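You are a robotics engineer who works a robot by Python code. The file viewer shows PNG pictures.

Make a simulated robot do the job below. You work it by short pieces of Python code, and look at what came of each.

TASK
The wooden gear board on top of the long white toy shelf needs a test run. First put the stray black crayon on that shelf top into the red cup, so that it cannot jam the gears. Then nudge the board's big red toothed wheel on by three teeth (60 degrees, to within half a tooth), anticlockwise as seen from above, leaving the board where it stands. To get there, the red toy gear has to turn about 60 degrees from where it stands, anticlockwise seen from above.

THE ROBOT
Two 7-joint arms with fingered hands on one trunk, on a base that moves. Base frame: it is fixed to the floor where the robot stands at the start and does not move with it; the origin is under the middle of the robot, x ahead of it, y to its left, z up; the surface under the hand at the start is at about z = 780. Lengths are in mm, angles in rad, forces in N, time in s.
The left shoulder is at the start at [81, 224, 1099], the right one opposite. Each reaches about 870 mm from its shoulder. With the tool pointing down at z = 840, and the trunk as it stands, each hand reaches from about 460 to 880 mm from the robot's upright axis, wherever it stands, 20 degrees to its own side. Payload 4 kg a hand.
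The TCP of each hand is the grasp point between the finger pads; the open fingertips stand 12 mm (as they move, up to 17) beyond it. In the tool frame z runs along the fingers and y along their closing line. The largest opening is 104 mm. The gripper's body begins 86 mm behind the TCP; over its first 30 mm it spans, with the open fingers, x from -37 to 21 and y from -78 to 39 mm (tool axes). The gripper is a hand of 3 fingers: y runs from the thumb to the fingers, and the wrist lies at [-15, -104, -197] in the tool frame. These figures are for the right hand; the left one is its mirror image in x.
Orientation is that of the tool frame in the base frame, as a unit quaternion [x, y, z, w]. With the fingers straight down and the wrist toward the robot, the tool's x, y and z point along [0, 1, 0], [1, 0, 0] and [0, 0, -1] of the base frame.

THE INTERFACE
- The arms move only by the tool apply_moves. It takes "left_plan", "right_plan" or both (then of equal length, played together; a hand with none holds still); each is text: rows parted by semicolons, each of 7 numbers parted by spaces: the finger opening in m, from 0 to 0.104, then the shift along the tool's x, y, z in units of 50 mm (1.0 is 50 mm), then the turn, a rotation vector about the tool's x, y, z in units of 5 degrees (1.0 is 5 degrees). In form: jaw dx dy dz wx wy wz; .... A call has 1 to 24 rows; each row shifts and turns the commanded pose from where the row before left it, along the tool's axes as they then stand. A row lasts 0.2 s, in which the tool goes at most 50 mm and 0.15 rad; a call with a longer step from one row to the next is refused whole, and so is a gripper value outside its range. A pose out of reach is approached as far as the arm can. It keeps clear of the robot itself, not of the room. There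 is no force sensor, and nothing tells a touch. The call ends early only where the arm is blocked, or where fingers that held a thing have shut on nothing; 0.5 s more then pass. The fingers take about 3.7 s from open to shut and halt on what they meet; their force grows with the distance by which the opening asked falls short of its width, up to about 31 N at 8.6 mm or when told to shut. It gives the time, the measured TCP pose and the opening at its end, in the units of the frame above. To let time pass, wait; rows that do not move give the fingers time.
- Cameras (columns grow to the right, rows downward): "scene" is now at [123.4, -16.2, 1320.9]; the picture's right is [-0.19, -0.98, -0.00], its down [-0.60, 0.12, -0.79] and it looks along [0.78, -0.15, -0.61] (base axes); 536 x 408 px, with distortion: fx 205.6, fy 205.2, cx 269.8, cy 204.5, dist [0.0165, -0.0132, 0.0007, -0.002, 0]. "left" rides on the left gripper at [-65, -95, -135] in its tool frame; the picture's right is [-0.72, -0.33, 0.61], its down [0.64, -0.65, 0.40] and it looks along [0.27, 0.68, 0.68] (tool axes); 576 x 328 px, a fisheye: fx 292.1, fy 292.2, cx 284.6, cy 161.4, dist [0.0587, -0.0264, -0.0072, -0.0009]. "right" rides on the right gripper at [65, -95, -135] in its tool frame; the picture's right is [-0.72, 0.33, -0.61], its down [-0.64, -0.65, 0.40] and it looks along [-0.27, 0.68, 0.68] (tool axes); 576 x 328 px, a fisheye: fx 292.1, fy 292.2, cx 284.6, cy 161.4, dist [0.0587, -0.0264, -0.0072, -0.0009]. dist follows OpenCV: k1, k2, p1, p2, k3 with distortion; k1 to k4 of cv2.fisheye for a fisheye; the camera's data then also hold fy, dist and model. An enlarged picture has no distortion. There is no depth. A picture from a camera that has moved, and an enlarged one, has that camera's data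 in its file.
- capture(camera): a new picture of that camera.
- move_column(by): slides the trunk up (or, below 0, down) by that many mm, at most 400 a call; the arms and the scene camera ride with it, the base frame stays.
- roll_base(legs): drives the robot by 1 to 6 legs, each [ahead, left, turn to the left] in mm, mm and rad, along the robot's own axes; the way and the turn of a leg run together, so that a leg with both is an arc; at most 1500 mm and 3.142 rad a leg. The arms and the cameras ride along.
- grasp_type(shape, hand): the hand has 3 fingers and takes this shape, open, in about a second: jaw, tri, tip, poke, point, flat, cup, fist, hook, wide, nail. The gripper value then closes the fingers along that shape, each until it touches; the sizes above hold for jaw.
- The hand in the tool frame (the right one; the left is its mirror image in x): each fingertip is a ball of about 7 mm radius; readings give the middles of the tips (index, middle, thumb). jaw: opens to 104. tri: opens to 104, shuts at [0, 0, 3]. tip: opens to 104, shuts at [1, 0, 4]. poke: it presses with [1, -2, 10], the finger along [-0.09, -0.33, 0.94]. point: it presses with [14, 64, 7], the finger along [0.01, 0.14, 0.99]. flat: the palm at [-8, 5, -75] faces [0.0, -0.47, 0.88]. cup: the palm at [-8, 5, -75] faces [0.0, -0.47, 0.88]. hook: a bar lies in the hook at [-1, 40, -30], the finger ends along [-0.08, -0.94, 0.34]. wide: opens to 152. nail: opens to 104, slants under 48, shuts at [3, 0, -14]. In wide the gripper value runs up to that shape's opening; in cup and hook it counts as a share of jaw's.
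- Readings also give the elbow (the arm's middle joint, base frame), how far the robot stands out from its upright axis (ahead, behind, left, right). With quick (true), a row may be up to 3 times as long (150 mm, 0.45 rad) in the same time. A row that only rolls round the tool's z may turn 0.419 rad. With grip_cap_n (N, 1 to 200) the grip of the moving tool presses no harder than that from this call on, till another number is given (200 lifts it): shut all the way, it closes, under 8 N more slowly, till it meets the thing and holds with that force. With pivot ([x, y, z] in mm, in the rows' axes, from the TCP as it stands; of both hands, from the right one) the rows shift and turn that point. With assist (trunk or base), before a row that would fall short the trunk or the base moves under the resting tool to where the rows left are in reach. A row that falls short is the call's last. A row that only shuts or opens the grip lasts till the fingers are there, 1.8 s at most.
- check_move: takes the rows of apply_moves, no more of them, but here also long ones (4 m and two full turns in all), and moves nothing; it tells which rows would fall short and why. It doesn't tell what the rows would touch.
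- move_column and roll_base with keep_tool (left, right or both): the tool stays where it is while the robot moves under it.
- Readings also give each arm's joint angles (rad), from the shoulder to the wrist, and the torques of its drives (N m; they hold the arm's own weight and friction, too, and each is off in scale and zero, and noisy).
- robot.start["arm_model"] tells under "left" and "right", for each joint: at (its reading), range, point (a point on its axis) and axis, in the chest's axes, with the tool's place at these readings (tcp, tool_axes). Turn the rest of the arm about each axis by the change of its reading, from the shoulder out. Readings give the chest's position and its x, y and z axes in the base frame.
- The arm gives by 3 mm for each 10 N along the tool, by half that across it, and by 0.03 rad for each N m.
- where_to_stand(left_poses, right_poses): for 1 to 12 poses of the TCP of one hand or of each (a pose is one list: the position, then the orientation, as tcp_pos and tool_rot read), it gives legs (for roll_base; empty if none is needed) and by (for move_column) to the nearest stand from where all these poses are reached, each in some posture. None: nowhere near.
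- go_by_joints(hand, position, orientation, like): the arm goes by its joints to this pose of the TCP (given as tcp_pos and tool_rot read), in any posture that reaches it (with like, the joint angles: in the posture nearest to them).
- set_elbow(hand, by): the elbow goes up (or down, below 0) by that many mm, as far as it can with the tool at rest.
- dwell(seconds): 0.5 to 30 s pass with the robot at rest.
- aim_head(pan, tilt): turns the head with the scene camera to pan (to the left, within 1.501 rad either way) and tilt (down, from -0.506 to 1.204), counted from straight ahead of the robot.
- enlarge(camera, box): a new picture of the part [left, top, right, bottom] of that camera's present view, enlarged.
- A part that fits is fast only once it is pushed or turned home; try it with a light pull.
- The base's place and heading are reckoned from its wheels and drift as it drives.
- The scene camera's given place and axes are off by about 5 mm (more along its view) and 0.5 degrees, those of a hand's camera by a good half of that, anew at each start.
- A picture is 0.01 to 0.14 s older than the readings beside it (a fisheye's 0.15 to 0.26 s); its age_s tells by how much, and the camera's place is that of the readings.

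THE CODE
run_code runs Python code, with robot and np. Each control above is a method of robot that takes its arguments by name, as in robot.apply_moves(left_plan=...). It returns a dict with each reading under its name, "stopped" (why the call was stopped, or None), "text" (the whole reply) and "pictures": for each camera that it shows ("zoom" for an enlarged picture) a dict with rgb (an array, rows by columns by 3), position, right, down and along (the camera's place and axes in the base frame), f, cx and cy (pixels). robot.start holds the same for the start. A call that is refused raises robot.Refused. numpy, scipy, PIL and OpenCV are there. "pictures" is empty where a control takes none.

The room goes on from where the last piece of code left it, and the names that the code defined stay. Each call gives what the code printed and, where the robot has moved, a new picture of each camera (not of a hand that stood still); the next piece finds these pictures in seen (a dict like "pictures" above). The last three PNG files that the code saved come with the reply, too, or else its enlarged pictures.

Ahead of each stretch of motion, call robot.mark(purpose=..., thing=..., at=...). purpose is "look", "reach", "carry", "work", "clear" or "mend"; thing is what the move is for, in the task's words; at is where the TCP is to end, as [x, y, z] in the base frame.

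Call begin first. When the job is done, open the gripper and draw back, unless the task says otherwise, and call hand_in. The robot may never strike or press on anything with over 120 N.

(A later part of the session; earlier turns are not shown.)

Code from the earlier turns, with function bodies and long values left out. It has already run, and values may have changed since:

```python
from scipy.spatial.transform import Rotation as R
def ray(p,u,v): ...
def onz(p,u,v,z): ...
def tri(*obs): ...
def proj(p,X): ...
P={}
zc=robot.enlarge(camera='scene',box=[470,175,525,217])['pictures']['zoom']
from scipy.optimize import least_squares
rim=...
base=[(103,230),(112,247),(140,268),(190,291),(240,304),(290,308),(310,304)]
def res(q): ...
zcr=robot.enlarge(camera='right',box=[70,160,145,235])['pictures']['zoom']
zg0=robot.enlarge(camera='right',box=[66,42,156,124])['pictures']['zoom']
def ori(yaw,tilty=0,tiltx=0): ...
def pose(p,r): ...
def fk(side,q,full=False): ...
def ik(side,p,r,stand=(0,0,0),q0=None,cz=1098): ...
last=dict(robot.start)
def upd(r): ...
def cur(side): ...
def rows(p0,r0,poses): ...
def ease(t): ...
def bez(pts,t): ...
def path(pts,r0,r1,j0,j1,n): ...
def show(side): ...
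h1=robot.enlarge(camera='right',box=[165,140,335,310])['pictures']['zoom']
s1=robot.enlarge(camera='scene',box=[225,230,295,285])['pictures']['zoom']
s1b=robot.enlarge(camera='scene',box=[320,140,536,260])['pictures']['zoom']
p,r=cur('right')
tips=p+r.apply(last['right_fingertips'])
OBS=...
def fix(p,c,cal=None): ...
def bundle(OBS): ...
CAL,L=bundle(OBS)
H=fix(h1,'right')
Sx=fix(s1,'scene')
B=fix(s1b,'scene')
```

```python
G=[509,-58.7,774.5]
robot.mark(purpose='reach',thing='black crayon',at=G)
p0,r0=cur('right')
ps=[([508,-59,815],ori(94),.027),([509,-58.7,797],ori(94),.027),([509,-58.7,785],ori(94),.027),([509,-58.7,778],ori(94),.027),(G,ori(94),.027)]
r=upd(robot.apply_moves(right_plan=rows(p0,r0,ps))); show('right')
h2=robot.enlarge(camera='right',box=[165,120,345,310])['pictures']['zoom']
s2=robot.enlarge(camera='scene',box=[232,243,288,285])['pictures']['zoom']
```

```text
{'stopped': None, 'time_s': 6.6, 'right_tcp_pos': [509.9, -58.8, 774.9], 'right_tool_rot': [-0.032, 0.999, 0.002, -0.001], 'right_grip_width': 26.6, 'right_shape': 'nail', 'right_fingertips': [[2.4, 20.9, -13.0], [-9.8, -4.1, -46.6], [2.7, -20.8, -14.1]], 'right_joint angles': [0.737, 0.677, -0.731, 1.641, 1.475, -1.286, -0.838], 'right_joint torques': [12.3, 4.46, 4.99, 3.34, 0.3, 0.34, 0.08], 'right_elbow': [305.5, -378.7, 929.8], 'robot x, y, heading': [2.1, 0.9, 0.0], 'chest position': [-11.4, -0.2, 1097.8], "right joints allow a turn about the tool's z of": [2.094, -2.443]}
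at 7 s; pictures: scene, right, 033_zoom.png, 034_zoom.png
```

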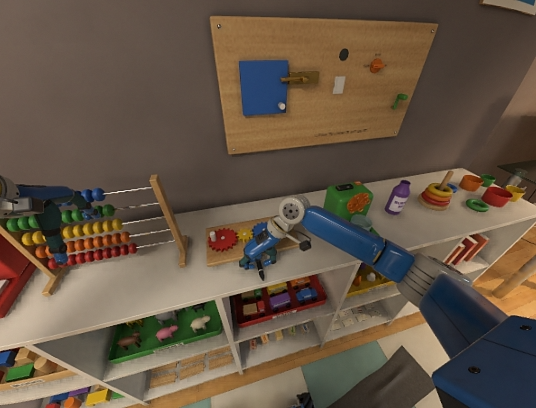

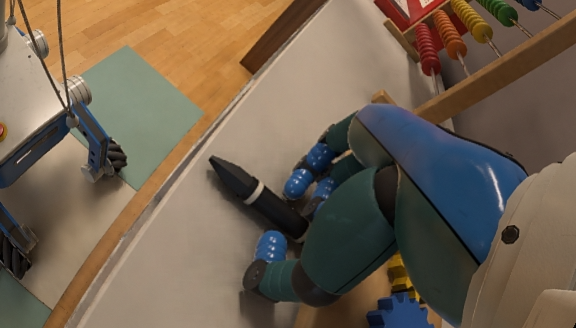

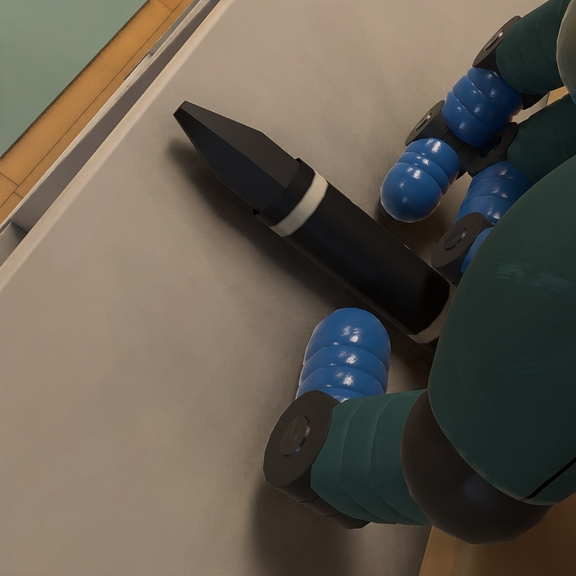

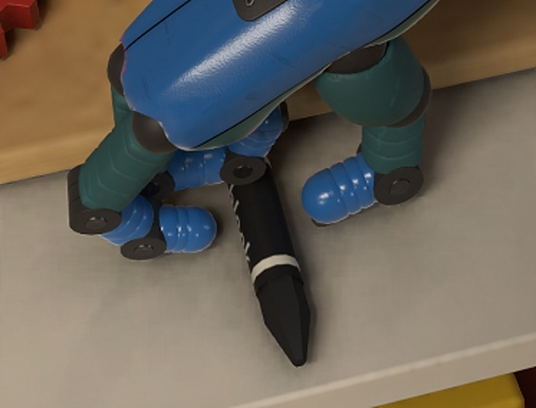

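```python
p,r=cur('right');tips2=p+r.apply(last['right_fingertips']);print(tips2)
OBS+=[('right',h2,179.5,107,'tip'),('scene',s2,299,362,'tip'),('right',h2,411,192,tips2[0]),('right',h2,350,346,tips2[2]),('scene',s2,194,229,tips2[0]),('scene',s2,326,197,tips2[2])]
CAL,L=bundle(OBS);print(CAL)
for k in L: print(k,L[k].round(1))
print(tri((fix(h1,'right'),86,169),(fix(h2,'right'),179.5,107)))
```

```text
[[506.195 -38.148 787.989]
 [520.041 -62.448 821.465]
 [508.567 -79.785 788.92 ]]
res [0.3 0.2 0.1 0.2 0.1 0.  0.5 0.1 0.3 0.7 0.3 0.2 0.5 0.3 0.  0.5 1.5 1.1 0.4 0.4 0.2 0.7 0.3 0.4 1.7 0.3 0.6 1.9 3.1 0.6 0.2 2.5 0.5 2.4 2.  0.9 0.7]
{'scene': array([ 1.937, -0.046,  9.447, -0.003,  0.004,  0.   ]), 'right': array([ 2.872, -4.63 , -2.163,  0.   , -0.003, -0.001]), 'left': array([ 0.007,  3.132, -1.541,  0.   ,  0.001,  0.003])}
band1 [486.8 -60.3 787.4]
band2 [527.1 -57.9 786.8]
blue [626.5 -95.5 811.9]
green [ 631.6 -163.   811.6]
knobtop [613.9  71.8 842.1]
red [616.5  43.5 812.3]
tip [455.4 -63.  785.8]
yel [621.6 -28.4 812.3]
(array([455.5, -55.9, 774.3]), [1.2, 1.2])
at 7 s; pictures: none, as the robot has not moved
```

```python
H=fix(h2,'right');Sx=fix(s2,'scene')
print('index',tri((H,411,192),(Sx,194,229)),'thumb',tri((H,350,346),(Sx,326,197)),'tip',tri((H,179.5,107),(Sx,299,362)))
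H=fix(h1,'right');Sx=fix(s1,'scene')
print('index',tri((H,440,150),(Sx,203,188)),'thumb',tri((H,374,322),(Sx,311,165)),'tip',tri((H,86,169),(Sx,292,374)))
H=fix(h2,'right');Sx=fix(s2,'scene')
# crayon axis: intersection of the two planes through its silhouette centre lines
def plane(pp,a,b):
    o,d1=ray(pp,*a);_,d2=ray(pp,*b);n=np.cross(d1,d2);n/=np.linalg.norm(n);return n,n@o
n1,c1=plane(H,(179.5,107),(385,279));n2,c2=plane(Sx,(299,362),(259,211))
for x in (456,507,530): print(x,np.linalg.solve(np.array([n1,n2,[1,0,0]]),[c1,c2,x]))
```

```text
index (array([505.8, -38.1, 785.9]), [0.2, 0.2]) thumb (array([508.2, -80.7, 788. ]), [0.2, 0.2]) tip (array([454.4, -63.3, 785. ]), [0.6, 0.6])
index (array([503.5, -37.7, 843.4]), [0.5, 0.5]) thumb (array([506.6, -79.7, 844.4]), [1.2, 1.2]) tip (array([455.6, -62.5, 785.8]), [0.9, 0.9])
456 [456.    -63.031 784.103]
507 [507.    -59.642 782.835]
530 [530.    -58.114 782.262]
at 7 s; pictures: none, as the robot has not moved
```

```python
robot.mark(purpose='reach',thing='black crayon',at=[509,-58.7,773])
r=upd(robot.apply_moves(right_plan='0.027 0 0 0.03 0 0 0; 0 0 0 0 0 0 0; 0 0 0 0 0 0 0',grip_cap_n=5)); show('right')
h3=robot.enlarge(camera='right',box=[165,120,345,310])['pictures']['zoom']
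s3=robot.enlarge(camera='scene',box=[232,243,288,285])['pictures']['zoom']
```

```text
{'stopped': None, 'time_s': 8.4, 'right_tcp_pos': [509.1, -60.4, 773.3], 'right_tool_rot': [-0.032, 0.999, 0.002, -0.001], 'right_grip_width': 9.5, 'right_shape': 'nail', 'right_fingertips': [[2.8, 10.8, -13.7], [-8.7, -3.9, -52.5], [2.5, -14.0, -15.4]], 'right_joint angles': [0.737, 0.675, -0.731, 1.637, 1.475, -1.286, -0.841], 'right_joint torques': [12.66, 5.29, 5.02, 3.55, 0.27, 0.27, 0.13], 'right_elbow': [305.5, -378.7, 929.8], 'robot x, y, heading': [2.1, 0.9, 0.0], 'chest position': [-11.6, -0.2, 1097.8], "right joints allow a turn about the tool's z of": [2.443, -2.443]}
at 8 s; pictures: scene, right, 037_zoom.png, 038_zoom.png
```

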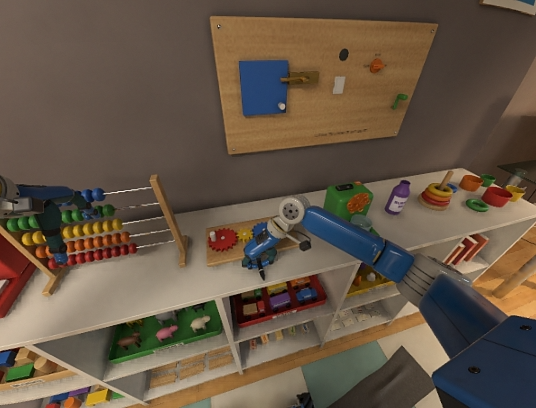

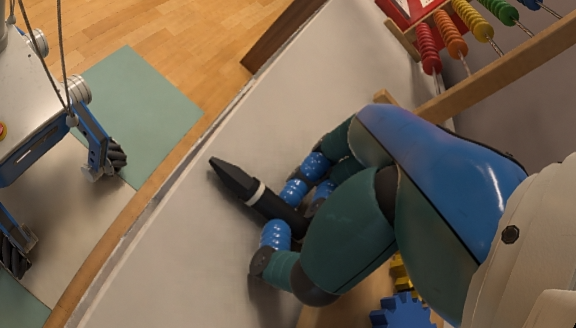

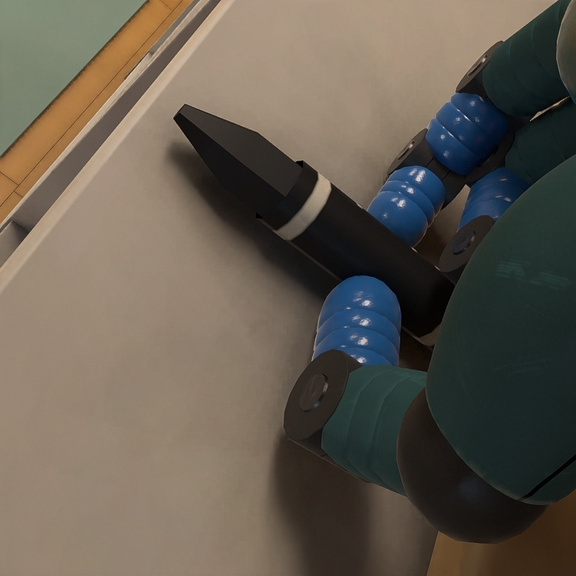

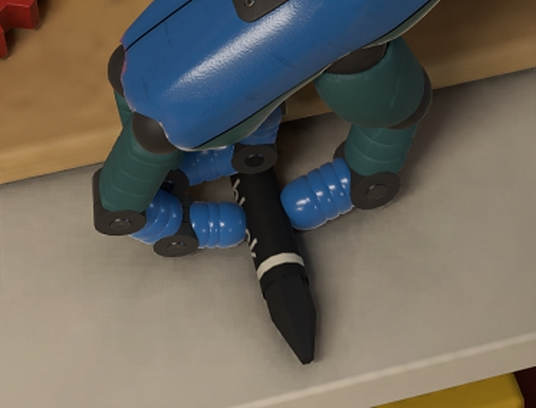

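```python
robot.mark(purpose='carry',thing='black crayon',at=[506,-59,813])
r=upd(robot.apply_moves(right_plan='0 0.01 0 -0.16 0 0 0; 0 0.01 0 -0.16 0 0 0; 0 0.02 0 -0.18 0 0 0; 0 0.02 0 -0.3 0 0 0')); show('right')
h4=robot.enlarge(camera='right',box=[165,120,345,310])['pictures']['zoom']
s4=robot.enlarge(camera='scene',box=[232,235,288,277])['pictures']['zoom']
```

```text
{'stopped': None, 'time_s': 9.7, 'right_tcp_pos': [504.7, -61.3, 811.3], 'right_tool_rot': [-0.032, 0.999, 0.001, 0.0], 'right_grip_width': 9.4, 'right_shape': 'nail', 'right_fingertips': [[2.8, 10.8, -13.7], [-8.8, -3.5, -56.6], [2.5, -14.0, -15.4]], 'right_joint angles': [0.775, 0.707, -0.698, 1.7, 1.506, -1.335, -0.771], 'right_joint torques': [14.05, 5.58, 5.92, 3.51, 0.53, 0.3, 0.18], 'right_elbow': [311.7, -385.6, 941.6], 'robot x, y, heading': [2.1, 0.9, 0.0], 'chest position': [-11.4, -0.2, 1097.8], "right joints allow a turn about the tool's z of": [2.094, -2.618]}
at 10 s; pictures: scene, right, 041_zoom.png, 042_zoom.png
```

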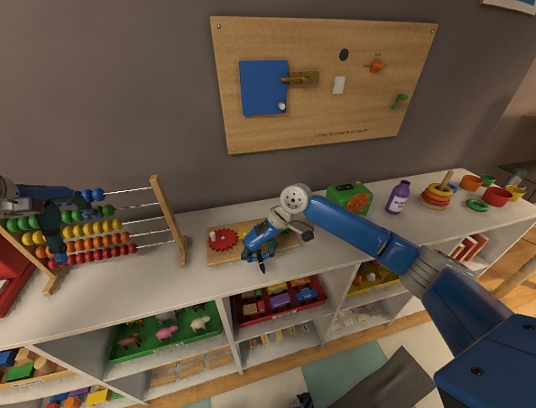

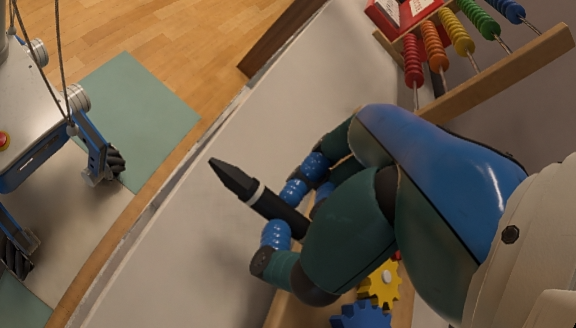

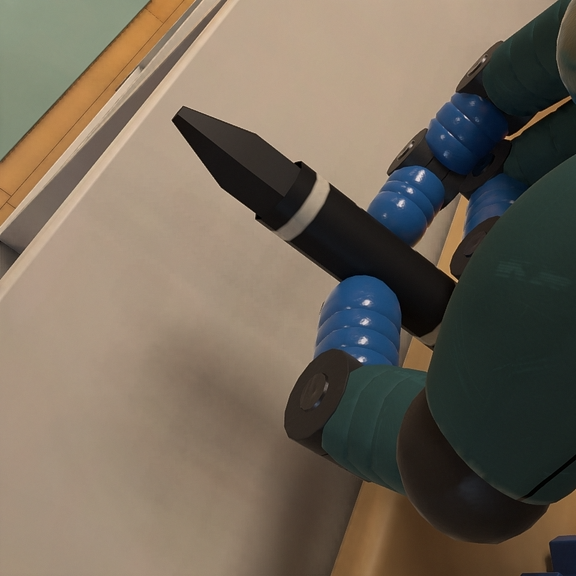

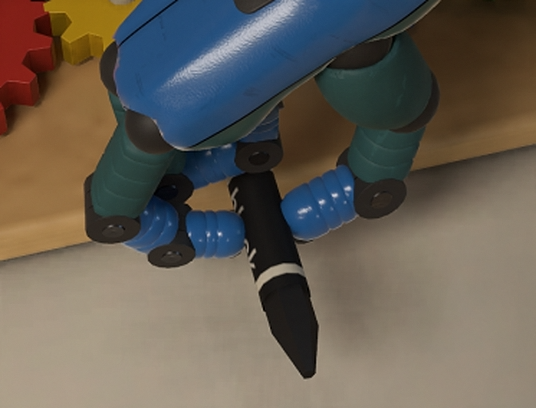

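```python
p,r=cur('right')
H=fix(h4,'right');Sx=fix(s4,'scene')
t=tri((H,177.5,113),(Sx,309,374));print(t,r.inv().apply(t[0]-p))
print(r.inv().apply(tri((H,358,315),(Sx,305,216))[0]-p))
la=robot.enlarge(camera='left',box=[250,0,480,180])['pictures']['zoom']
sa=robot.enlarge(camera='scene',box=[110,165,230,275])['pictures']['zoom']
```

```text
(array([450.5, -65.6, 824.5]), [0.4, 0.4]) [ 54.363  -0.796 -13.205]
[  2.377 -12.043 -14.924]
at 10 s; pictures: 044_zoom.png, 045_zoom.png
```

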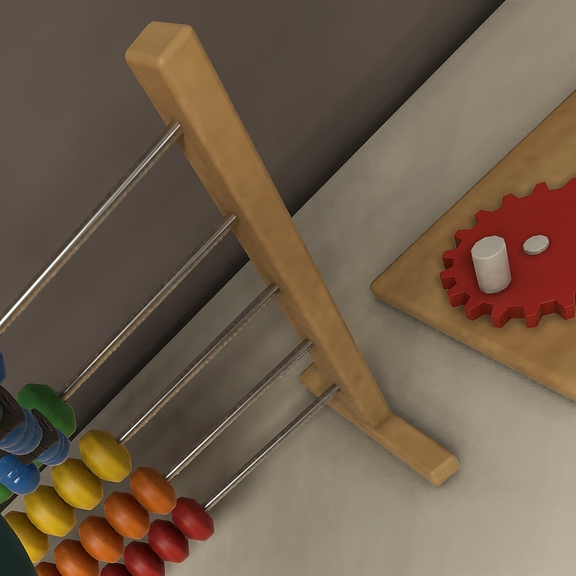

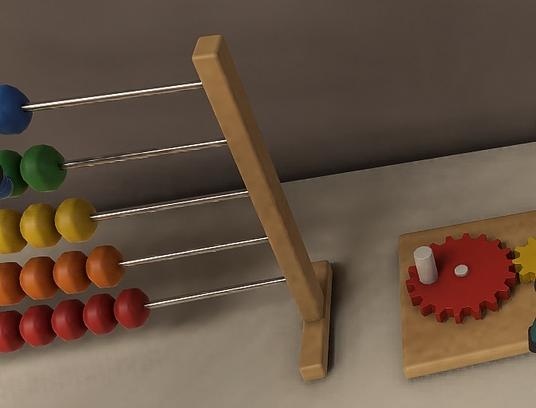

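```python
A=fix(la,'left');B=fix(sa,'scene')
print('post top front L',tri((A,157,64),(B,193,58)),'front R',tri((A,189,28),(B,216,54)))
print('rod ends',tri((A,181,128),(B,203,85)),tri((A,234,218),(B,228,142)),tri((A,64,400),(B,64,165)))
print('post bottom front',tri((A,375,428),(B,304,322)),tri((A,391,412),(B,322,318)))
zc2=robot.enlarge(camera='scene',box=[470,175,525,217])['pictures']['zoom']
zcf=fix(zc,'scene')
def fitcup(pp,rim,base,x0):
    def res(q):
        cx,cy,h,r1,r0=q
        return [np.hypot(*(onz(pp,u,v,780+h)[:2]-[cx,cy]))-r1 for u,v in rim]+[np.hypot(*(onz(pp,u,v,780)[:2]-[cx,cy]))-r0 for u,v in base]
    s=least_squares(res,x0);print(s.x,s.fun.round(1));return s.x
fitcup(zcf,rim,base,[650,-1120,55,48,45])
q=last['right_joint angles']
for pp,rr,st in [([500,-150,920],ori(85,-10),(0,0,0)),([490,-280,960],ori(70,-20),(0,0,0)),([560,-900,960],ori(70,-25),(45,-600,.076)),([620,-1020,950],ori(62,-35),(45,-600,.076)),([650,-1103,900],ori(55,-50),(45,-600,.076)),([660,-1110,830],ori(55,-50),(45,-600,.076))]:
    s=ik('right',pp,rr,st,q);q=s[1];print(s)
```

```text
post top front L (array([ 591.2,  177.2, 1060.2]), [0.4, 0.4]) front R (array([ 592.5,  163.6, 1060.3]), [0.9, 0.9])
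rod ends (array([ 595.6,  179.9, 1036.8]), [0.7, 0.7]) (array([597.6, 179.7, 989.5]), [0.4, 0.4]) (array([590.8, 282.1, 988.6]), [0.8, 0.8])
post bottom front (array([589.9, 175.1, 804. ]), [0.5, 0.5]) (array([593.3, 161.6, 801.9]), [0.4, 0.4])
[  641.313 -1097.207    51.586    41.783    38.312] [ 0.2  0.   0.1  0.7 -0.8 -0.7  0.1  0.9  0.3  0.4  0.3 -1.1 -0.5 -0.1  0.5  0.4  0.2 -0.8 -0.5  0.3]
(0.0, array([ 0.71,  1.01, -0.42,  2.02,  1.57, -1.36, -0.62]), array([ 265., -465.,  992.]))
(0.0, array([ 0.34,  1.21,  0.05,  2.14,  1.54, -1.34, -0.64]), array([ 167., -518., 1003.]))
(0.0, array([ 0.15,  1.2 ,  0.24,  2.12,  1.5 , -1.32, -0.74]), array([  212., -1113.,   993.]))
(0.0, array([ 0.07,  1.18,  0.33,  1.87,  1.41, -1.19, -1.02]), array([  195., -1114.,   983.]))
(0.0, array([-0.04,  1.05,  0.35,  1.76,  1.2 , -0.89, -1.23]), array([  167., -1101.,   944.]))
(0.0, array([-0.03,  0.96,  0.26,  1.65,  1.19, -0.78, -1.37]), array([  169., -1083.,   916.]))
at 10 s; pictures: 046_zoom.png
```

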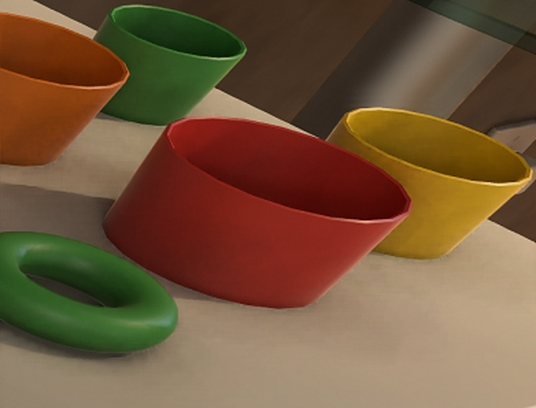

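```python
robot.mark(purpose='carry',thing='black crayon',at=[490,-230,960])
p0,r0=cur('right')
r=upd(robot.apply_moves(right_plan=rows(p0,r0,path([p0,[500,-70,940],[490,-230,960]],r0,ori(75,-15),0,0,9)))); show('right')
robot.mark(purpose='look',thing='red cup',at=[490,-230,960])
r=upd(robot.aim_head(pan=-0.9,tilt=0.68))
```

```text
{'stopped': None, 'time_s': 12.0, 'right_tcp_pos': [491.1, -229.8, 960.7], 'right_tool_rot': [0.127, 0.983, -0.017, 0.131], 'right_grip_width': 9.4, 'right_shape': 'nail', 'right_fingertips': [[2.8, 10.8, -13.7], [-8.8, -3.5, -56.6], [2.5, -14.0, -15.4]], 'right_joint angles': [0.559, 1.208, -0.222, 2.077, 1.614, -1.316, -0.6], 'right_joint torques': [9.7, 9.48, 5.58, 0.46, 0.26, 0.47, 0.08], 'right_elbow': [212.8, -504.2, 1023.7], 'robot x, y, heading': [2.1, 0.9, 0.0], 'chest position': [-12.8, -1.0, 1097.4], "right joints allow a turn about the tool's z of": [2.793, -2.967]}
at 13 s; pictures: scene, right
```

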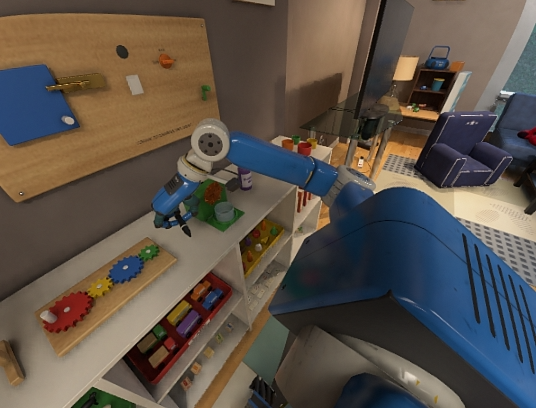

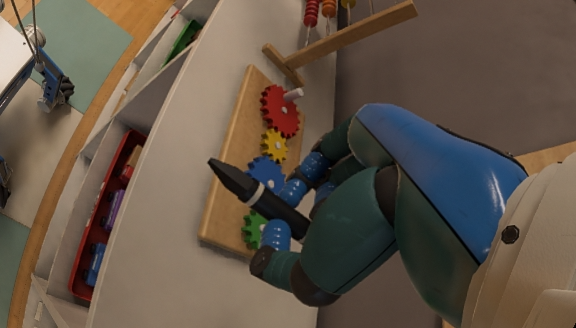

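```python
Sdrive0=dict(seen)
robot.mark(purpose='carry',thing='black crayon',at=[550,-790,960])
r=upd(robot.roll_base(legs=[[18,-600,0.076]])); show('right'); show('left')
```

```text
{'stopped': None, 'time_s': 17.0, 'right_tcp_pos': [547.4, -779.4, 961.2], 'right_tool_rot': [0.086, 0.988, -0.015, 0.131], 'right_grip_width': 9.3, 'right_shape': 'nail', 'right_fingertips': [[4.1, 11.2, -13.3], [-8.8, -3.5, -56.6], [2.5, -14.0, -15.4]], 'right_joint angles': [0.562, 1.206, -0.225, 2.079, 1.613, -1.319, -0.597], 'right_joint torques': [9.0, 9.46, 5.81, 0.38, 0.2, 0.62, 0.11], 'right_elbow': [292.2, -1079.6, 1020.9], 'robot x, y, heading': [39.1, -591.5, 0.083], 'chest position': [27.0, -593.9, 1097.7], "right joints allow a turn about the tool's z of": [2.793, -2.967]}
{'stopped': None, 'time_s': 17.0, 'left_tcp_pos': [499.3, -260.4, 1012.7], 'left_tool_rot': [0.677, 0.736, 0.002, 0.0], 'left_grip_width': 103.6, 'left_shape': 'jaw', 'left_fingertips': [[-5.9, 57.9, 3.5], [10.7, 59.2, 3.3], [0.0, -58.1, 1.7]], 'left_joint angles': [0.576, 0.977, 0.066, 2.211, 1.005, -1.918, 0.651], 'left_joint torques': [11.33, 8.06, 4.01, -0.42, -0.29, 0.34, -0.28], 'left_elbow': [239.4, -100.5, 974.5], 'robot x, y, heading': [39.1, -591.5, 0.083], 'chest position': [27.0, -593.9, 1097.7]}
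at 17 s; pictures: scene, right, left
```

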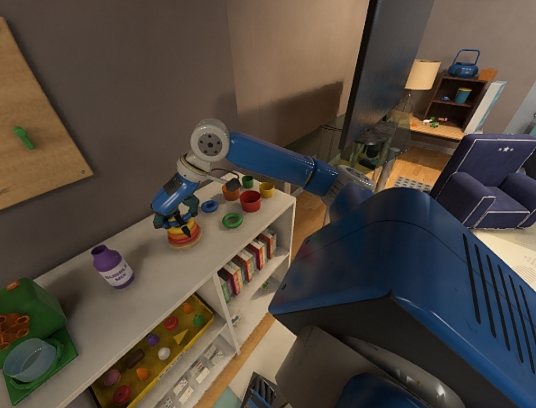

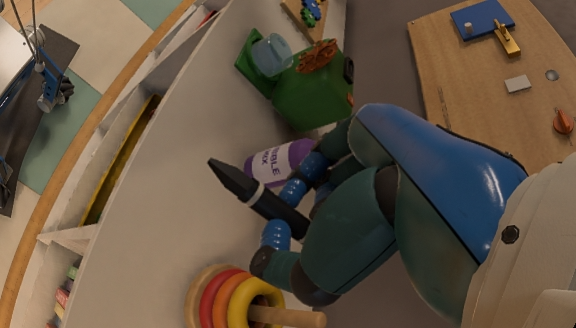

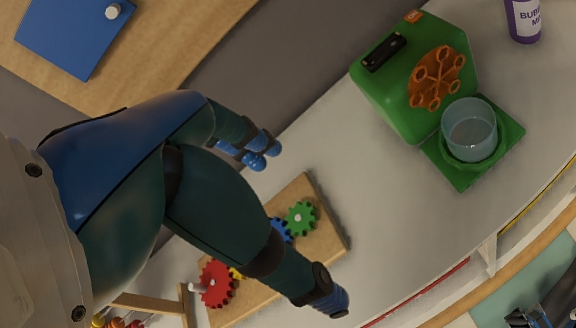

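```python
S2=dict(seen)
c2=robot.enlarge(camera='scene',box=[222,176,280,220])['pictures']['zoom']
c2w=robot.enlarge(camera='scene',box=[140,150,300,270])['pictures']['zoom']
h5=robot.enlarge(camera='right',box=[165,120,345,310])['pictures']['zoom']
```

```text
at 17 s; pictures: 052_zoom.png, 053_zoom.png, 054_zoom.png
```

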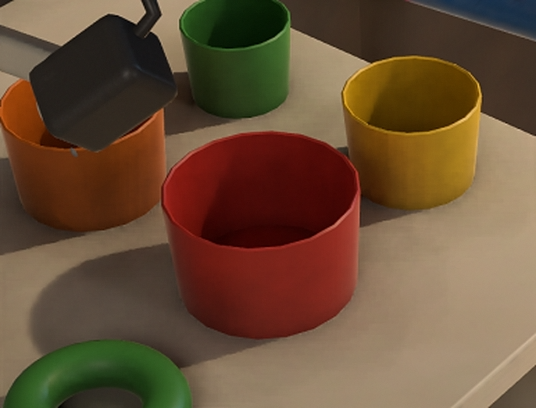

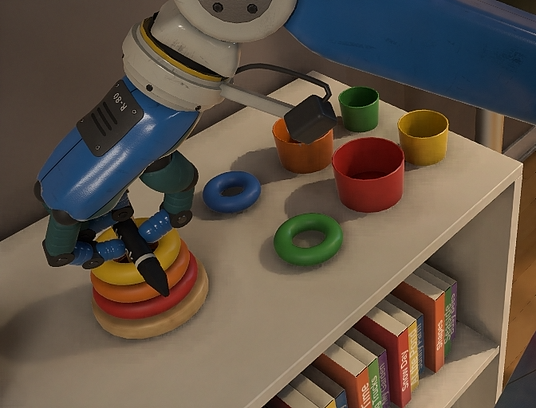

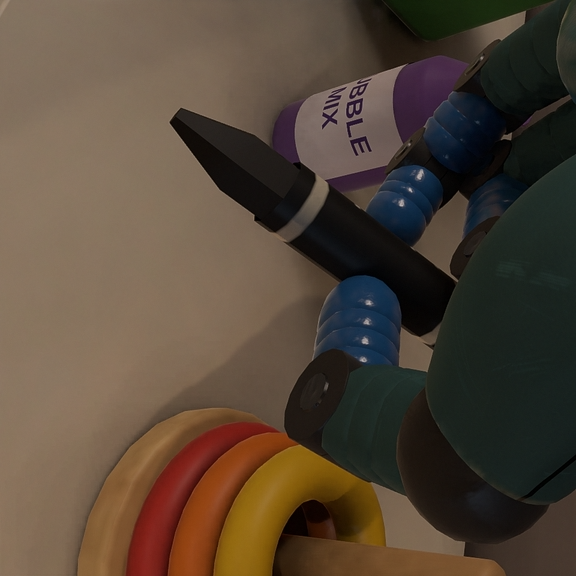

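```python
C=fix(c2,'scene')
cup=fitcup(C,[(161,197),(167,172),(190,151),(225,136),(265,130),(305,135),(340,150),(358,172),(360,200),(343,221),(310,239),(265,250),(220,247),(183,233),(165,215)],[(186,307),(205,326),(240,337),(280,337),(315,327),(345,306),(356,287)],[641,-1097,52,42,39])
print('yellow',onz(C,412,95,824),'orange',onz(C,80,110,829),'green',onz(C,235,18,820))
Cw=fix(c2w,'scene');print('ring',onz(Cw,308,240,790),'stack',onz(Cw,152,290,788))
print('inner bottom far edge',[ (z,np.hypot(*(onz(C,268,226,z)[:2]-cup[:2]))) for z in (780,782,784,786)])
p,r=cur('right');print('tip pred',proj(Cw,p+r.apply([54.4,-1.5,-12.5])),'thumb',proj(Cw,p+r.apply([2.5,-14,-15.4])))
```

```text
[  642.33  -1083.436    50.792    42.83     39.259] [-0.6  0.1 -0.   0.1  0.3 -0.3 -0.1 -0.3  0.7  0.1 -0.6  0.1 -0.   0.3  0.1 -0.3  0.5  0.1 -0.1 -0.3 -0.1  0.1]
yellow [  651.003 -1185.655   824.   ] orange [  747.996 -1069.955   829.   ] green [  766.633 -1180.187   820.   ]
ring [ 621.738 -971.257  790.   ] stack [ 682.492 -817.12   788.   ]
inner bottom far edge [(780, np.float64(39.388965901939116)), (782, np.float64(36.77850069517429)), (784, np.float64(34.16849203006604)), (786, np.float64(31.559053178056157))]
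tip pred [[168.703 295.73 ]] thumb [[155.064 231.494]]
at 17 s; pictures: none, as the robot has not moved
```

```python
g=np.array([2.6,-1.6,-14.]);Rc=ori(58,-60)
T1=np.array([cup[0],cup[1],900])-Rc.apply(g)
p0,r0=cur('right')
plan=rows(p0,r0,path([p0,[590,-1060,975],T1],r0,Rc,0,0,13))
t=robot.check_move(right_plan=plan)['text'];print(t)
if t.startswith('every row'):
    robot.mark(purpose='carry',thing='black crayon',at=T1.round().tolist())
    r=upd(robot.apply_moves(right_plan=plan)); show('right')
    h6=robot.enlarge(camera='right',box=[110,70,350,310])['pictures']['zoom']
    s6=robot.enlarge(camera='scene',box=[210,155,296,220])['pictures']['zoom']
```

```text
every row is in reach
right fingertips at the last pose, as now bent (base frame): [[648.0, -1073.0, 898.0], [614.0, -1069.0, 931.0], [635.0, -1094.0, 900.0]]
{'stopped': None, 'time_s': 20.1, 'right_tcp_pos': [653.7, -1092.0, 893.6], 'right_tool_rot': [0.239, 0.834, -0.138, 0.479], 'right_grip_width': 9.3, 'right_shape': 'nail', 'right_fingertips': [[4.1, 11.2, -13.3], [-8.8, -3.5, -56.6], [3.2, -14.3, -15.3]], 'right_joint angles': [-0.082, 1.016, 0.29, 1.756, 1.169, -0.695, -1.368], 'right_joint torques': [5.08, 12.13, 6.09, 4.02, 0.03, 0.79, 0.11], 'right_elbow': [156.8, -1087.3, 929.8], 'robot x, y, heading': [39.2, -591.6, 0.083], 'chest position': [27.3, -595.5, 1096.5], "right joints allow a turn about the tool's z of": [1.571, -3.84]}
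at 20 s; pictures: scene, right, 057_zoom.png, 058_zoom.png
```

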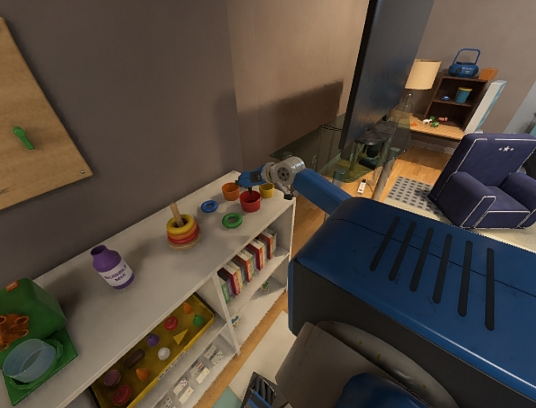

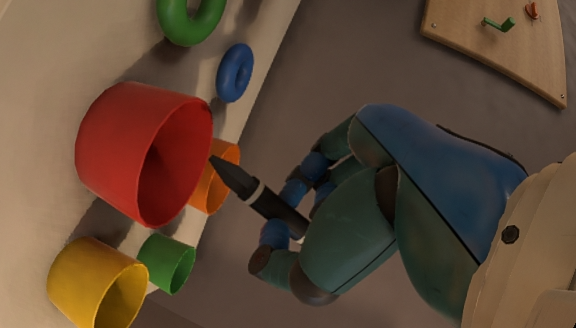

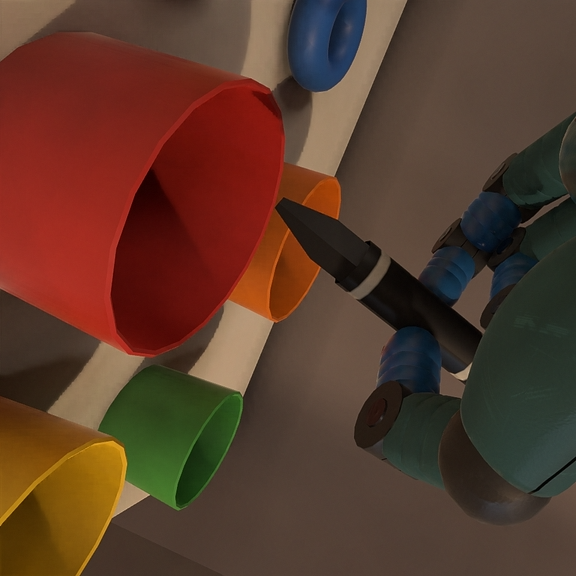

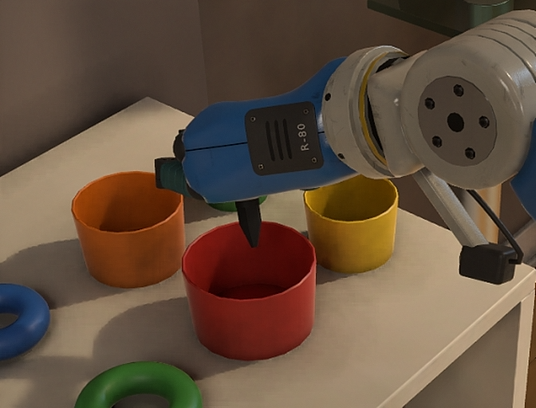

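```python
H=fix(h6,'right');Sx=fix(s6,'scene')
rimH=[(246,79),(219,84),(182,113),(147,168),(118,235),(107,295),(114,335),(132,354),(160,354),(200,328),(240,275),(272,212),(286,150),(280,105),(268,89)]
rimS=[(182,266),(190,243),(215,226),(280,223),(305,236),(316,258),(310,277),(285,294),(250,300),(215,295),(190,282)]
def res(q): return [np.hypot(*(onz(pp,u,v,q[2])[:2]-q[:2]))-q[3] for pp,l in((H,rimH),(Sx,rimS)) for u,v in l]
s=least_squares(res,[642,-1083,831,43]);print(s.x,s.fun.round(1));cupr=s.x
p,r=cur('right');print('tip',tri((H,280,203),(Sx,255,246)),'pred',p+r.apply([54.4,-1.5,-12.5]),'grip',p+r.apply(g),'cam',H['position'])
print('shelf edge',onz(Sx,400,400,780),onz(Sx,530,275,780))
```

```text
[  640.575 -1082.002   829.741    42.106] [ 2.1  3.   3.   0.9  0.3 -0.2 -0.9 -1.6 -2.4 -3.3 -4.8 -1.6  0.5  1.2  1.2 -0.2  2.7  5.3  4.4  2.3  0.2 -0.1 -1.6 -3.9 -4.5 -2. ]
tip (array([  622.1, -1072. ,   854.2]), [2.3, 2.3]) pred [  620.494 -1073.061   852.899] grip [  641.49  -1086.244   898.406] cam [  474.958 -1087.958   906.788]
shelf edge [  521.196 -1092.16    780.   ] [  539.794 -1245.552   780.   ]
at 20 s; pictures: none, as the robot has not moved
```

```python
s=least_squares(lambda q:[np.hypot(*(onz(H,u,v,q[2])[:2]-q[:2]))-42.5 for u,v in rimH],[642,-1083,831]);print(s.x,s.fun.round(1))
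cc=(s.x+cupr[:3])/2
assert np.linalg.norm(cc-[641,-1082,830])<7
T2=np.array([cc[0],cc[1],max(cc[2],830)+12.5])-Rc.apply(g)
robot.mark(purpose='carry',thing='black crayon',at=T2.round().tolist())
p0,r0=cur('right')
r=upd(robot.apply_moves(right_plan=rows(p0,r0,path([p0,T2],r0,Rc,0,0,5)))); show('right')
h7=robot.enlarge(camera='right',box=[130,60,390,320])['pictures']['zoom']
s7=robot.enlarge(camera='scene',box=[215,165,301,230])['pictures']['zoom']
```

```text
[  642.109 -1079.747   828.012] [-0.2  0.6  0.7 -0.9 -0.7 -0.1  0.2  0.5  0.5  0.2 -1.6  0.3  0.8 -0.  -0.6]
{'stopped': None, 'time_s': 22.0, 'right_tcp_pos': [653.3, -1085.6, 838.0], 'right_tool_rot': [0.239, 0.833, -0.14, 0.479], 'right_grip_width': 9.3, 'right_shape': 'nail', 'right_fingertips': [[4.1, 11.2, -13.3], [-8.8, -3.5, -56.6], [3.2, -14.3, -15.3]], 'right_joint angles': [-0.098, 0.939, 0.216, 1.707, 1.145, -0.597, -1.443], 'right_joint torques': [5.55, 12.15, 5.63, 4.36, 0.13, 0.72, 0.17], 'right_elbow': [152.0, -1072.9, 912.2], 'robot x, y, heading': [39.2, -591.6, 0.083], 'chest position': [27.2, -595.4, 1096.5], "right joints allow a turn about the tool's z of": [1.571, -4.014]}
at 22 s; pictures: scene, right, 061_zoom.png, 062_zoom.png
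```

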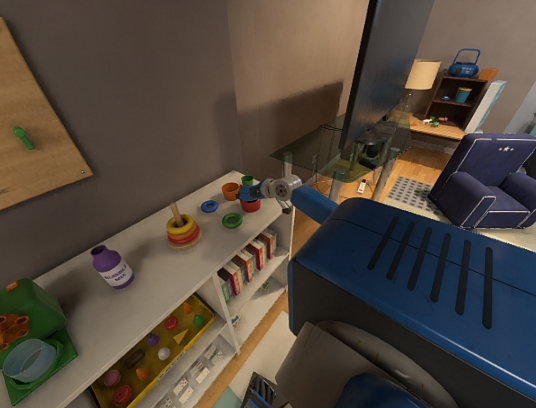

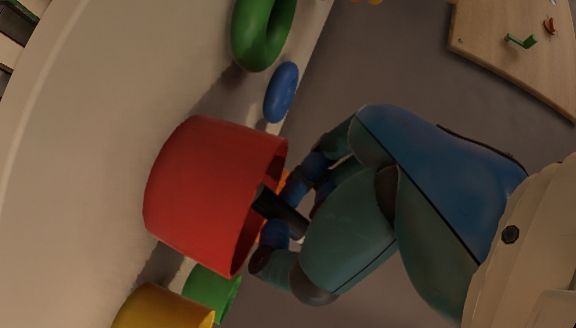

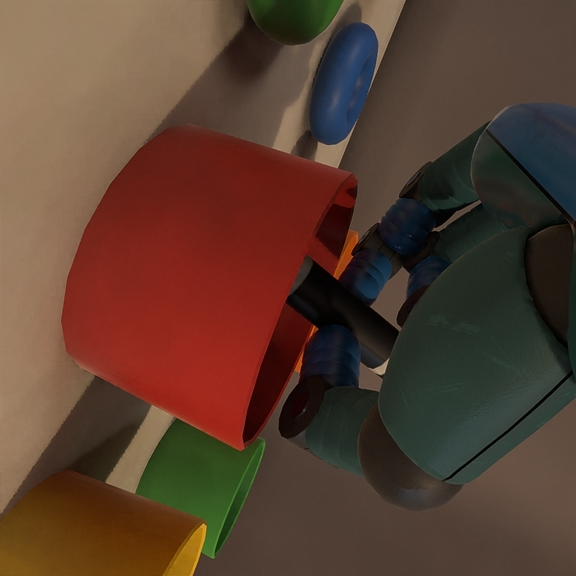

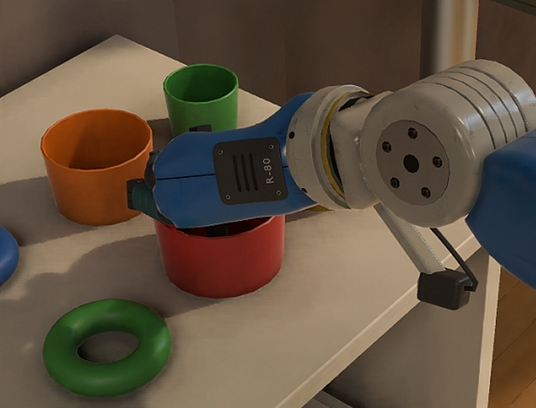

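```python
p0,r0=cur('right')
robot.mark(purpose='clear',thing='black crayon',at=(p0-[0,0,2.5]).round().tolist())
r=upd(robot.apply_moves(right_plan=rows(p0,r0,[(p0-[0,0,2.5],r0,0),(p0-[0,0,2.5],r0,0.028)]))); show('right')
h8=robot.enlarge(camera='right',box=[130,60,390,320])['pictures']['zoom']
s8=robot.enlarge(camera='scene',box=[215,165,301,230])['pictures']['zoom']
```

```text
{'stopped': None, 'time_s': 23.3, 'right_tcp_pos': [655.6, -1084.4, 836.0], 'right_tool_rot': [0.24, 0.832, -0.138, 0.481], 'right_grip_width': 28.6, 'right_shape': 'nail', 'right_fingertips': [[2.2, 21.0, -14.1], [-8.9, -4.1, -47.8], [2.1, -22.0, -14.7]], 'right_joint angles': [-0.098, 0.935, 0.213, 1.703, 1.148, -0.588, -1.45], 'right_joint torques': [5.34, 12.16, 5.67, 4.58, 0.13, 0.75, 0.15], 'right_elbow': [149.6, -1075.4, 908.2], 'robot x, y, heading': [39.2, -591.6, 0.083], 'chest position': [27.2, -595.4, 1096.5], "right joints allow a turn about the tool's z of": [1.571, -4.014]}
at 23 s; pictures: scene, right, 065_zoom.png, 066_zoom.png
```

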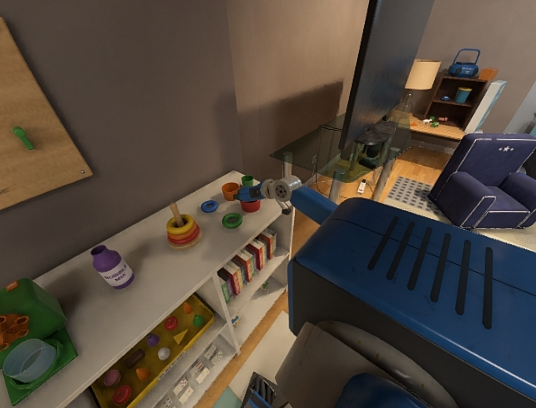

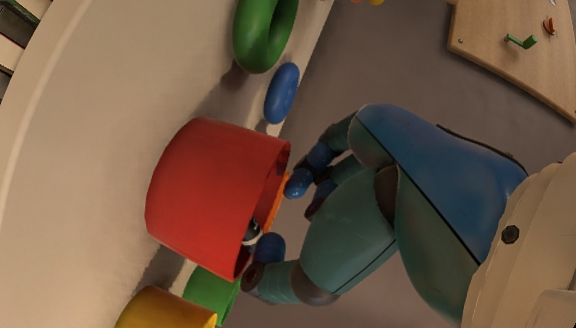

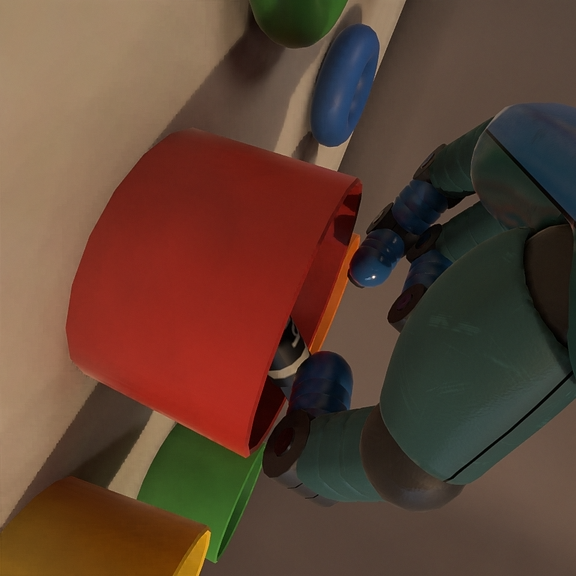

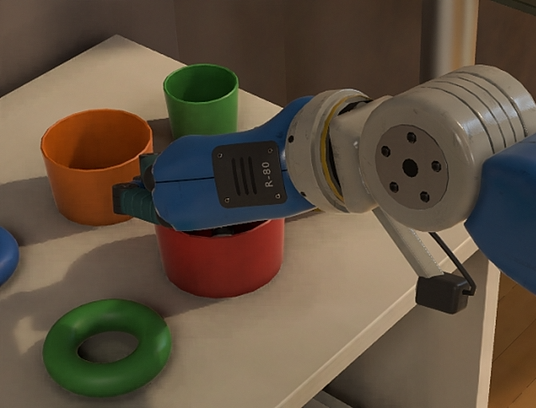

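```python
p0,r0=cur('right')
T3=[590,-1040,985]
robot.mark(purpose='clear',thing='black crayon',at=T3)
ps=path([p0,p0+[-10,6,90],T3],r0,ori(58,-35),.028,.104,8)
ps=[(p,r,j) for (p,r,_),j in zip(ps,[.028,.028,.045,.06,.075,.09,.104,.104])]
r=upd(robot.apply_moves(right_plan=rows(p0,r0,ps))); show('right')
pr=r['pictures']['right'];u,v=proj(fix(pr,'right'),[641,-1081,812])[0];print(u,v)
h9=robot.enlarge(camera='right',box=[int(max(0,u-65)),int(max(0,v-65)),int(u+65),int(min(328,v+65))])['pictures']['zoom']
s9=robot.enlarge(camera='scene',box=[222,176,280,220])['pictures']['zoom']
```

```text
{'stopped': None, 'time_s': 25.6, 'right_tcp_pos': [587.4, -1042.0, 985.3], 'right_tool_rot': [0.262, 0.917, -0.082, 0.29], 'right_grip_width': 97.8, 'right_shape': 'nail', 'right_fingertips': [[0.0, 58.4, 1.8], [-9.2, -4.3, -46.8], [-0.4, -59.5, 1.7]], 'right_joint angles': [-0.059, 1.29, 0.443, 1.874, 1.485, -1.166, -0.963], 'right_joint torques': [5.81, 13.38, 5.83, 1.09, 0.15, 0.65, 0.11], 'right_elbow': [168.5, -1122.9, 1018.4], 'robot x, y, heading': [39.2, -591.6, 0.083], 'chest position': [27.2, -595.5, 1096.5], "right joints allow a turn about the tool's z of": [5.585, -2.793]}
Traceback (most recent call last):
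  File "code28", line 8, in <module>
    pr=r['pictures']['right'];u,v=proj(fix(pr,'right'),[641,-1081,812])[0];print(u,v)
       ~~~~~~~~~~~~~^^^^^^^^^
KeyError: 'right'
at 26 s; pictures: scene, right
```

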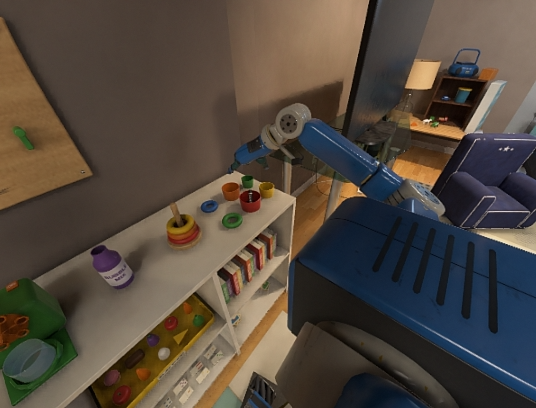

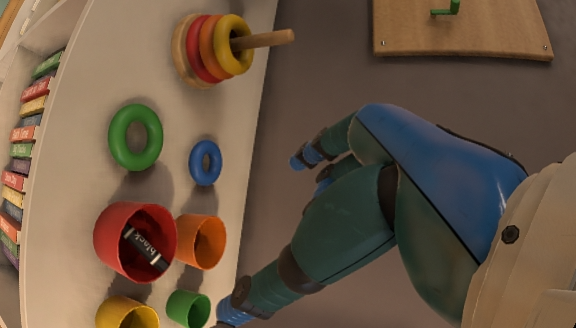

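```python
s9=robot.enlarge(camera='scene',box=[222,176,280,220])['pictures']['zoom']
robot.mark(purpose='look',thing='red toothed wheel',at=last['left_tcp_pos'])
r=upd(robot.aim_head(pan=0.6,tilt=0.62))
sc=robot.capture(camera='scene')['pictures']['scene']
u,v=proj(fix(sc,'scene'),[620,0,812])[0];print(u,v)
g1=robot.enlarge(camera='scene',box=[int(u-45),int(v-34),int(u+45),int(v+34)])['pictures']['zoom']
l1=robot.enlarge(camera='left',box=[175,165,360,328])['pictures']['zoom']
show('left')
```

```text
240.20017187122386 207.69298302541512
{'stopped': None, 'time_s': 29.7, 'left_tcp_pos': [498.9, -261.2, 1014.6], 'left_tool_rot': [0.677, 0.736, 0.002, 0.0], 'left_grip_width': 103.6, 'left_shape': 'jaw', 'left_fingertips': [[-5.9, 57.9, 3.5], [10.7, 59.2, 3.3], [0.0, -58.1, 1.7]], 'left_joint angles': [0.576, 0.977, 0.065, 2.213, 1.005, -1.918, 0.653], 'left_joint torques': [11.15, 8.36, 4.64, -0.79, -0.25, 0.4, -0.27], 'left_elbow': [242.3, -103.8, 973.5], 'robot x, y, heading': [39.2, -591.6, 0.083], 'chest position': [27.2, -595.4, 1096.5]}
at 30 s; pictures: scene, 070_zoom.png, 073_zoom.png, 074_zoom.png
```

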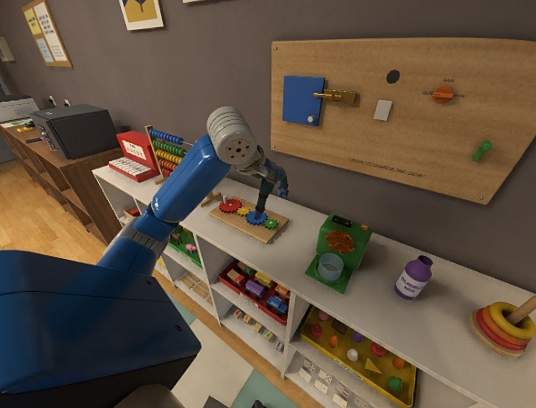

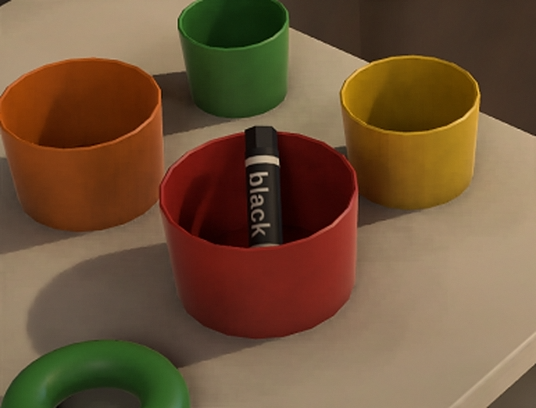

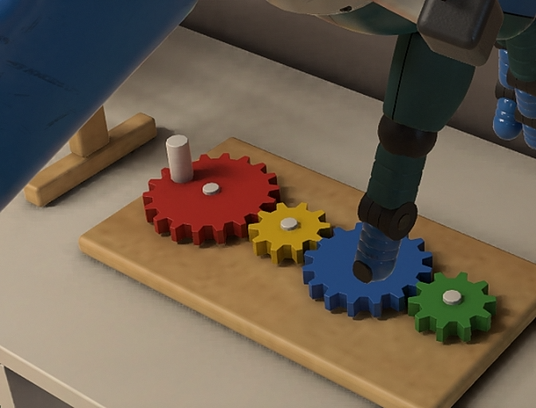

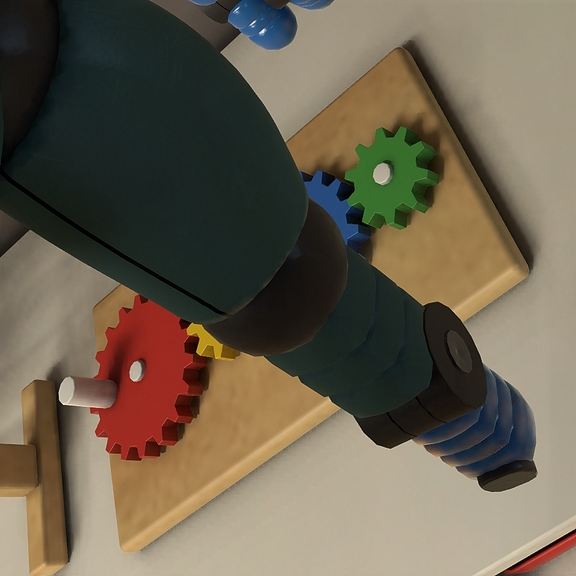

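```python
G1=fix(g1,'scene');L1=fix(l1,'left')
print('red',tri((G1,211,187),(L1,136,370)),onz(G1,211,187,812),onz(L1,136,370,812))
print('green',tri((G1,452,295.5),(L1,381,173)),onz(G1,452,295.5,812),onz(L1,381,173,812))
print('knob',tri((G1,177,140.5),(L1,66,391)),onz(G1,177,140.5,841.7),onz(L1,66,391,841.7))
def ang(v): return np.degrees(np.arctan2(v[1],v[0]))
print('start: knob angle',ang(L['knobtop']-L['red']),'radius',np.hypot(*(L['knobtop']-L['red'])[:2]),'board axis',ang(L['red']-L['green']))
Z=fix(zg0,'right')
print('hub',onz(Z,328,308,812),'knobtop',onz(Z,245,171,841.7),'dia',np.linalg.norm(onz(Z,210,164,841.7)-onz(Z,281,180,841.7)))
for z in (806,808,810): print(z,'knob foot',onz(Z,237,243,z),'teeth r',[np.hypot(*(onz(Z,u,v,z)-onz(Z,328,308,812))[:2]).round(1) for u,v in [(115,277),(171,378),(297,446),(368,454),(503,344),(456,260),(349,196)]])
g1b=robot.enlarge(camera='scene',box=[208,188,256,225])['pictures']['zoom']
```

```text
red (array([610.2,  47.1, 813. ]), [1.6, 1.6]) [612.169  50.69  812.   ] [610.222  45.908 812.   ]
green (array([ 623.9, -161. ,  815.7]), [0.4, 0.4]) [ 627.596 -158.572  812.   ] [ 626.109 -158.791  812.   ]
knob (array([608.1,  76.5, 841.6]), [1.4, 1.4]) [609.256  78.69  841.7  ] [607.074  73.964 841.7  ]
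start: knob angle 95.37544540129049 radius 28.440210205999996 board axis 94.17562234602202
hub [616.7    43.586 812.   ] knobtop [614.035  71.322 841.7  ] dia 15.511921131338708
806 knob foot [618.52   73.959 806.   ] teeth r [np.float64(47.9), np.float64(46.1), np.float64(46.4), np.float64(46.3), np.float64(49.1), np.float64(50.7), np.float64(51.2)]
808 knob foot [617.163  72.928 808.   ] teeth r [np.float64(47.8), np.float64(47.0), np.float64(47.7), np.float64(47.5), np.float64(48.4), np.float64(49.2), np.float64(49.3)]
810 knob foot [615.805  71.896 810.   ] teeth r [np.float64(47.9), np.float64(48.0), np.float64(49.1), np.float64(48.8), np.float64(47.8), np.float64(47.6), np.float64(47.4)]
at 32 s; pictures: 076_zoom.png
```

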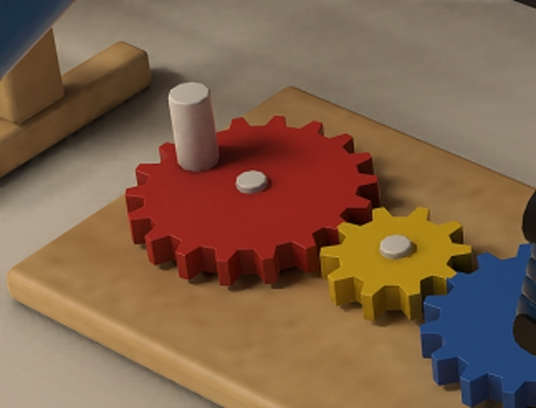

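```python
Cg=np.array([610.5,47.5]);rk=28.;th0=95.2
def F(th,d=14.5):
    a=np.radians(th);return Cg+rk*np.array([np.cos(a),np.sin(a)])-d*np.array([-np.sin(a),np.cos(a)])
Rg=ori(35)
robot.mark(purpose='reach',thing='red toothed wheel',at=np.r_[F(th0-15),868].round().tolist())
upd(robot.grasp_type(shape='poke',hand='left'));show('left')
ft=np.array(last['left_fingertips'][0]);T4=np.r_[F(th0-15),865]-Rg.apply(ft);print(T4)
p0,r0=cur('left')
planL=rows(p0,r0,path([p0,[600,50,975],T4],r0,Rg,.104,.104,13))
print(robot.check_move(left_plan=planL)['text'])
```

```text
{'stopped': None, 'time_s': 33.7, 'left_tcp_pos': [498.8, -261.2, 1014.6], 'left_tool_rot': [0.677, 0.736, 0.002, 0.0], 'left_grip_width': 0.0, 'left_shape': 'poke', 'left_fingertips': [[-2.4, 6.4, 5.1], [9.7, -3.8, -43.6], [-10.8, 1.9, -39.0]], 'left_joint angles': [0.576, 0.977, 0.065, 2.213, 1.005, -1.918, 0.653], 'left_joint torques': [10.84, 9.09, 4.43, -0.77, -0.26, 0.27, -0.37], 'left_elbow': [242.3, -103.8, 973.5], 'robot x, y, heading': [39.2, -591.6, 0.083], 'chest position': [27.2, -595.4, 1096.5]}
[622.935  70.918 870.1  ]
every row is in reach
left fingertips at the last pose, as now bent (base frame): [[630.0, 73.0, 862.0], [616.0, 76.0, 910.0], [629.0, 64.0, 907.0]]
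at 34 s; pictures: scene, left
```

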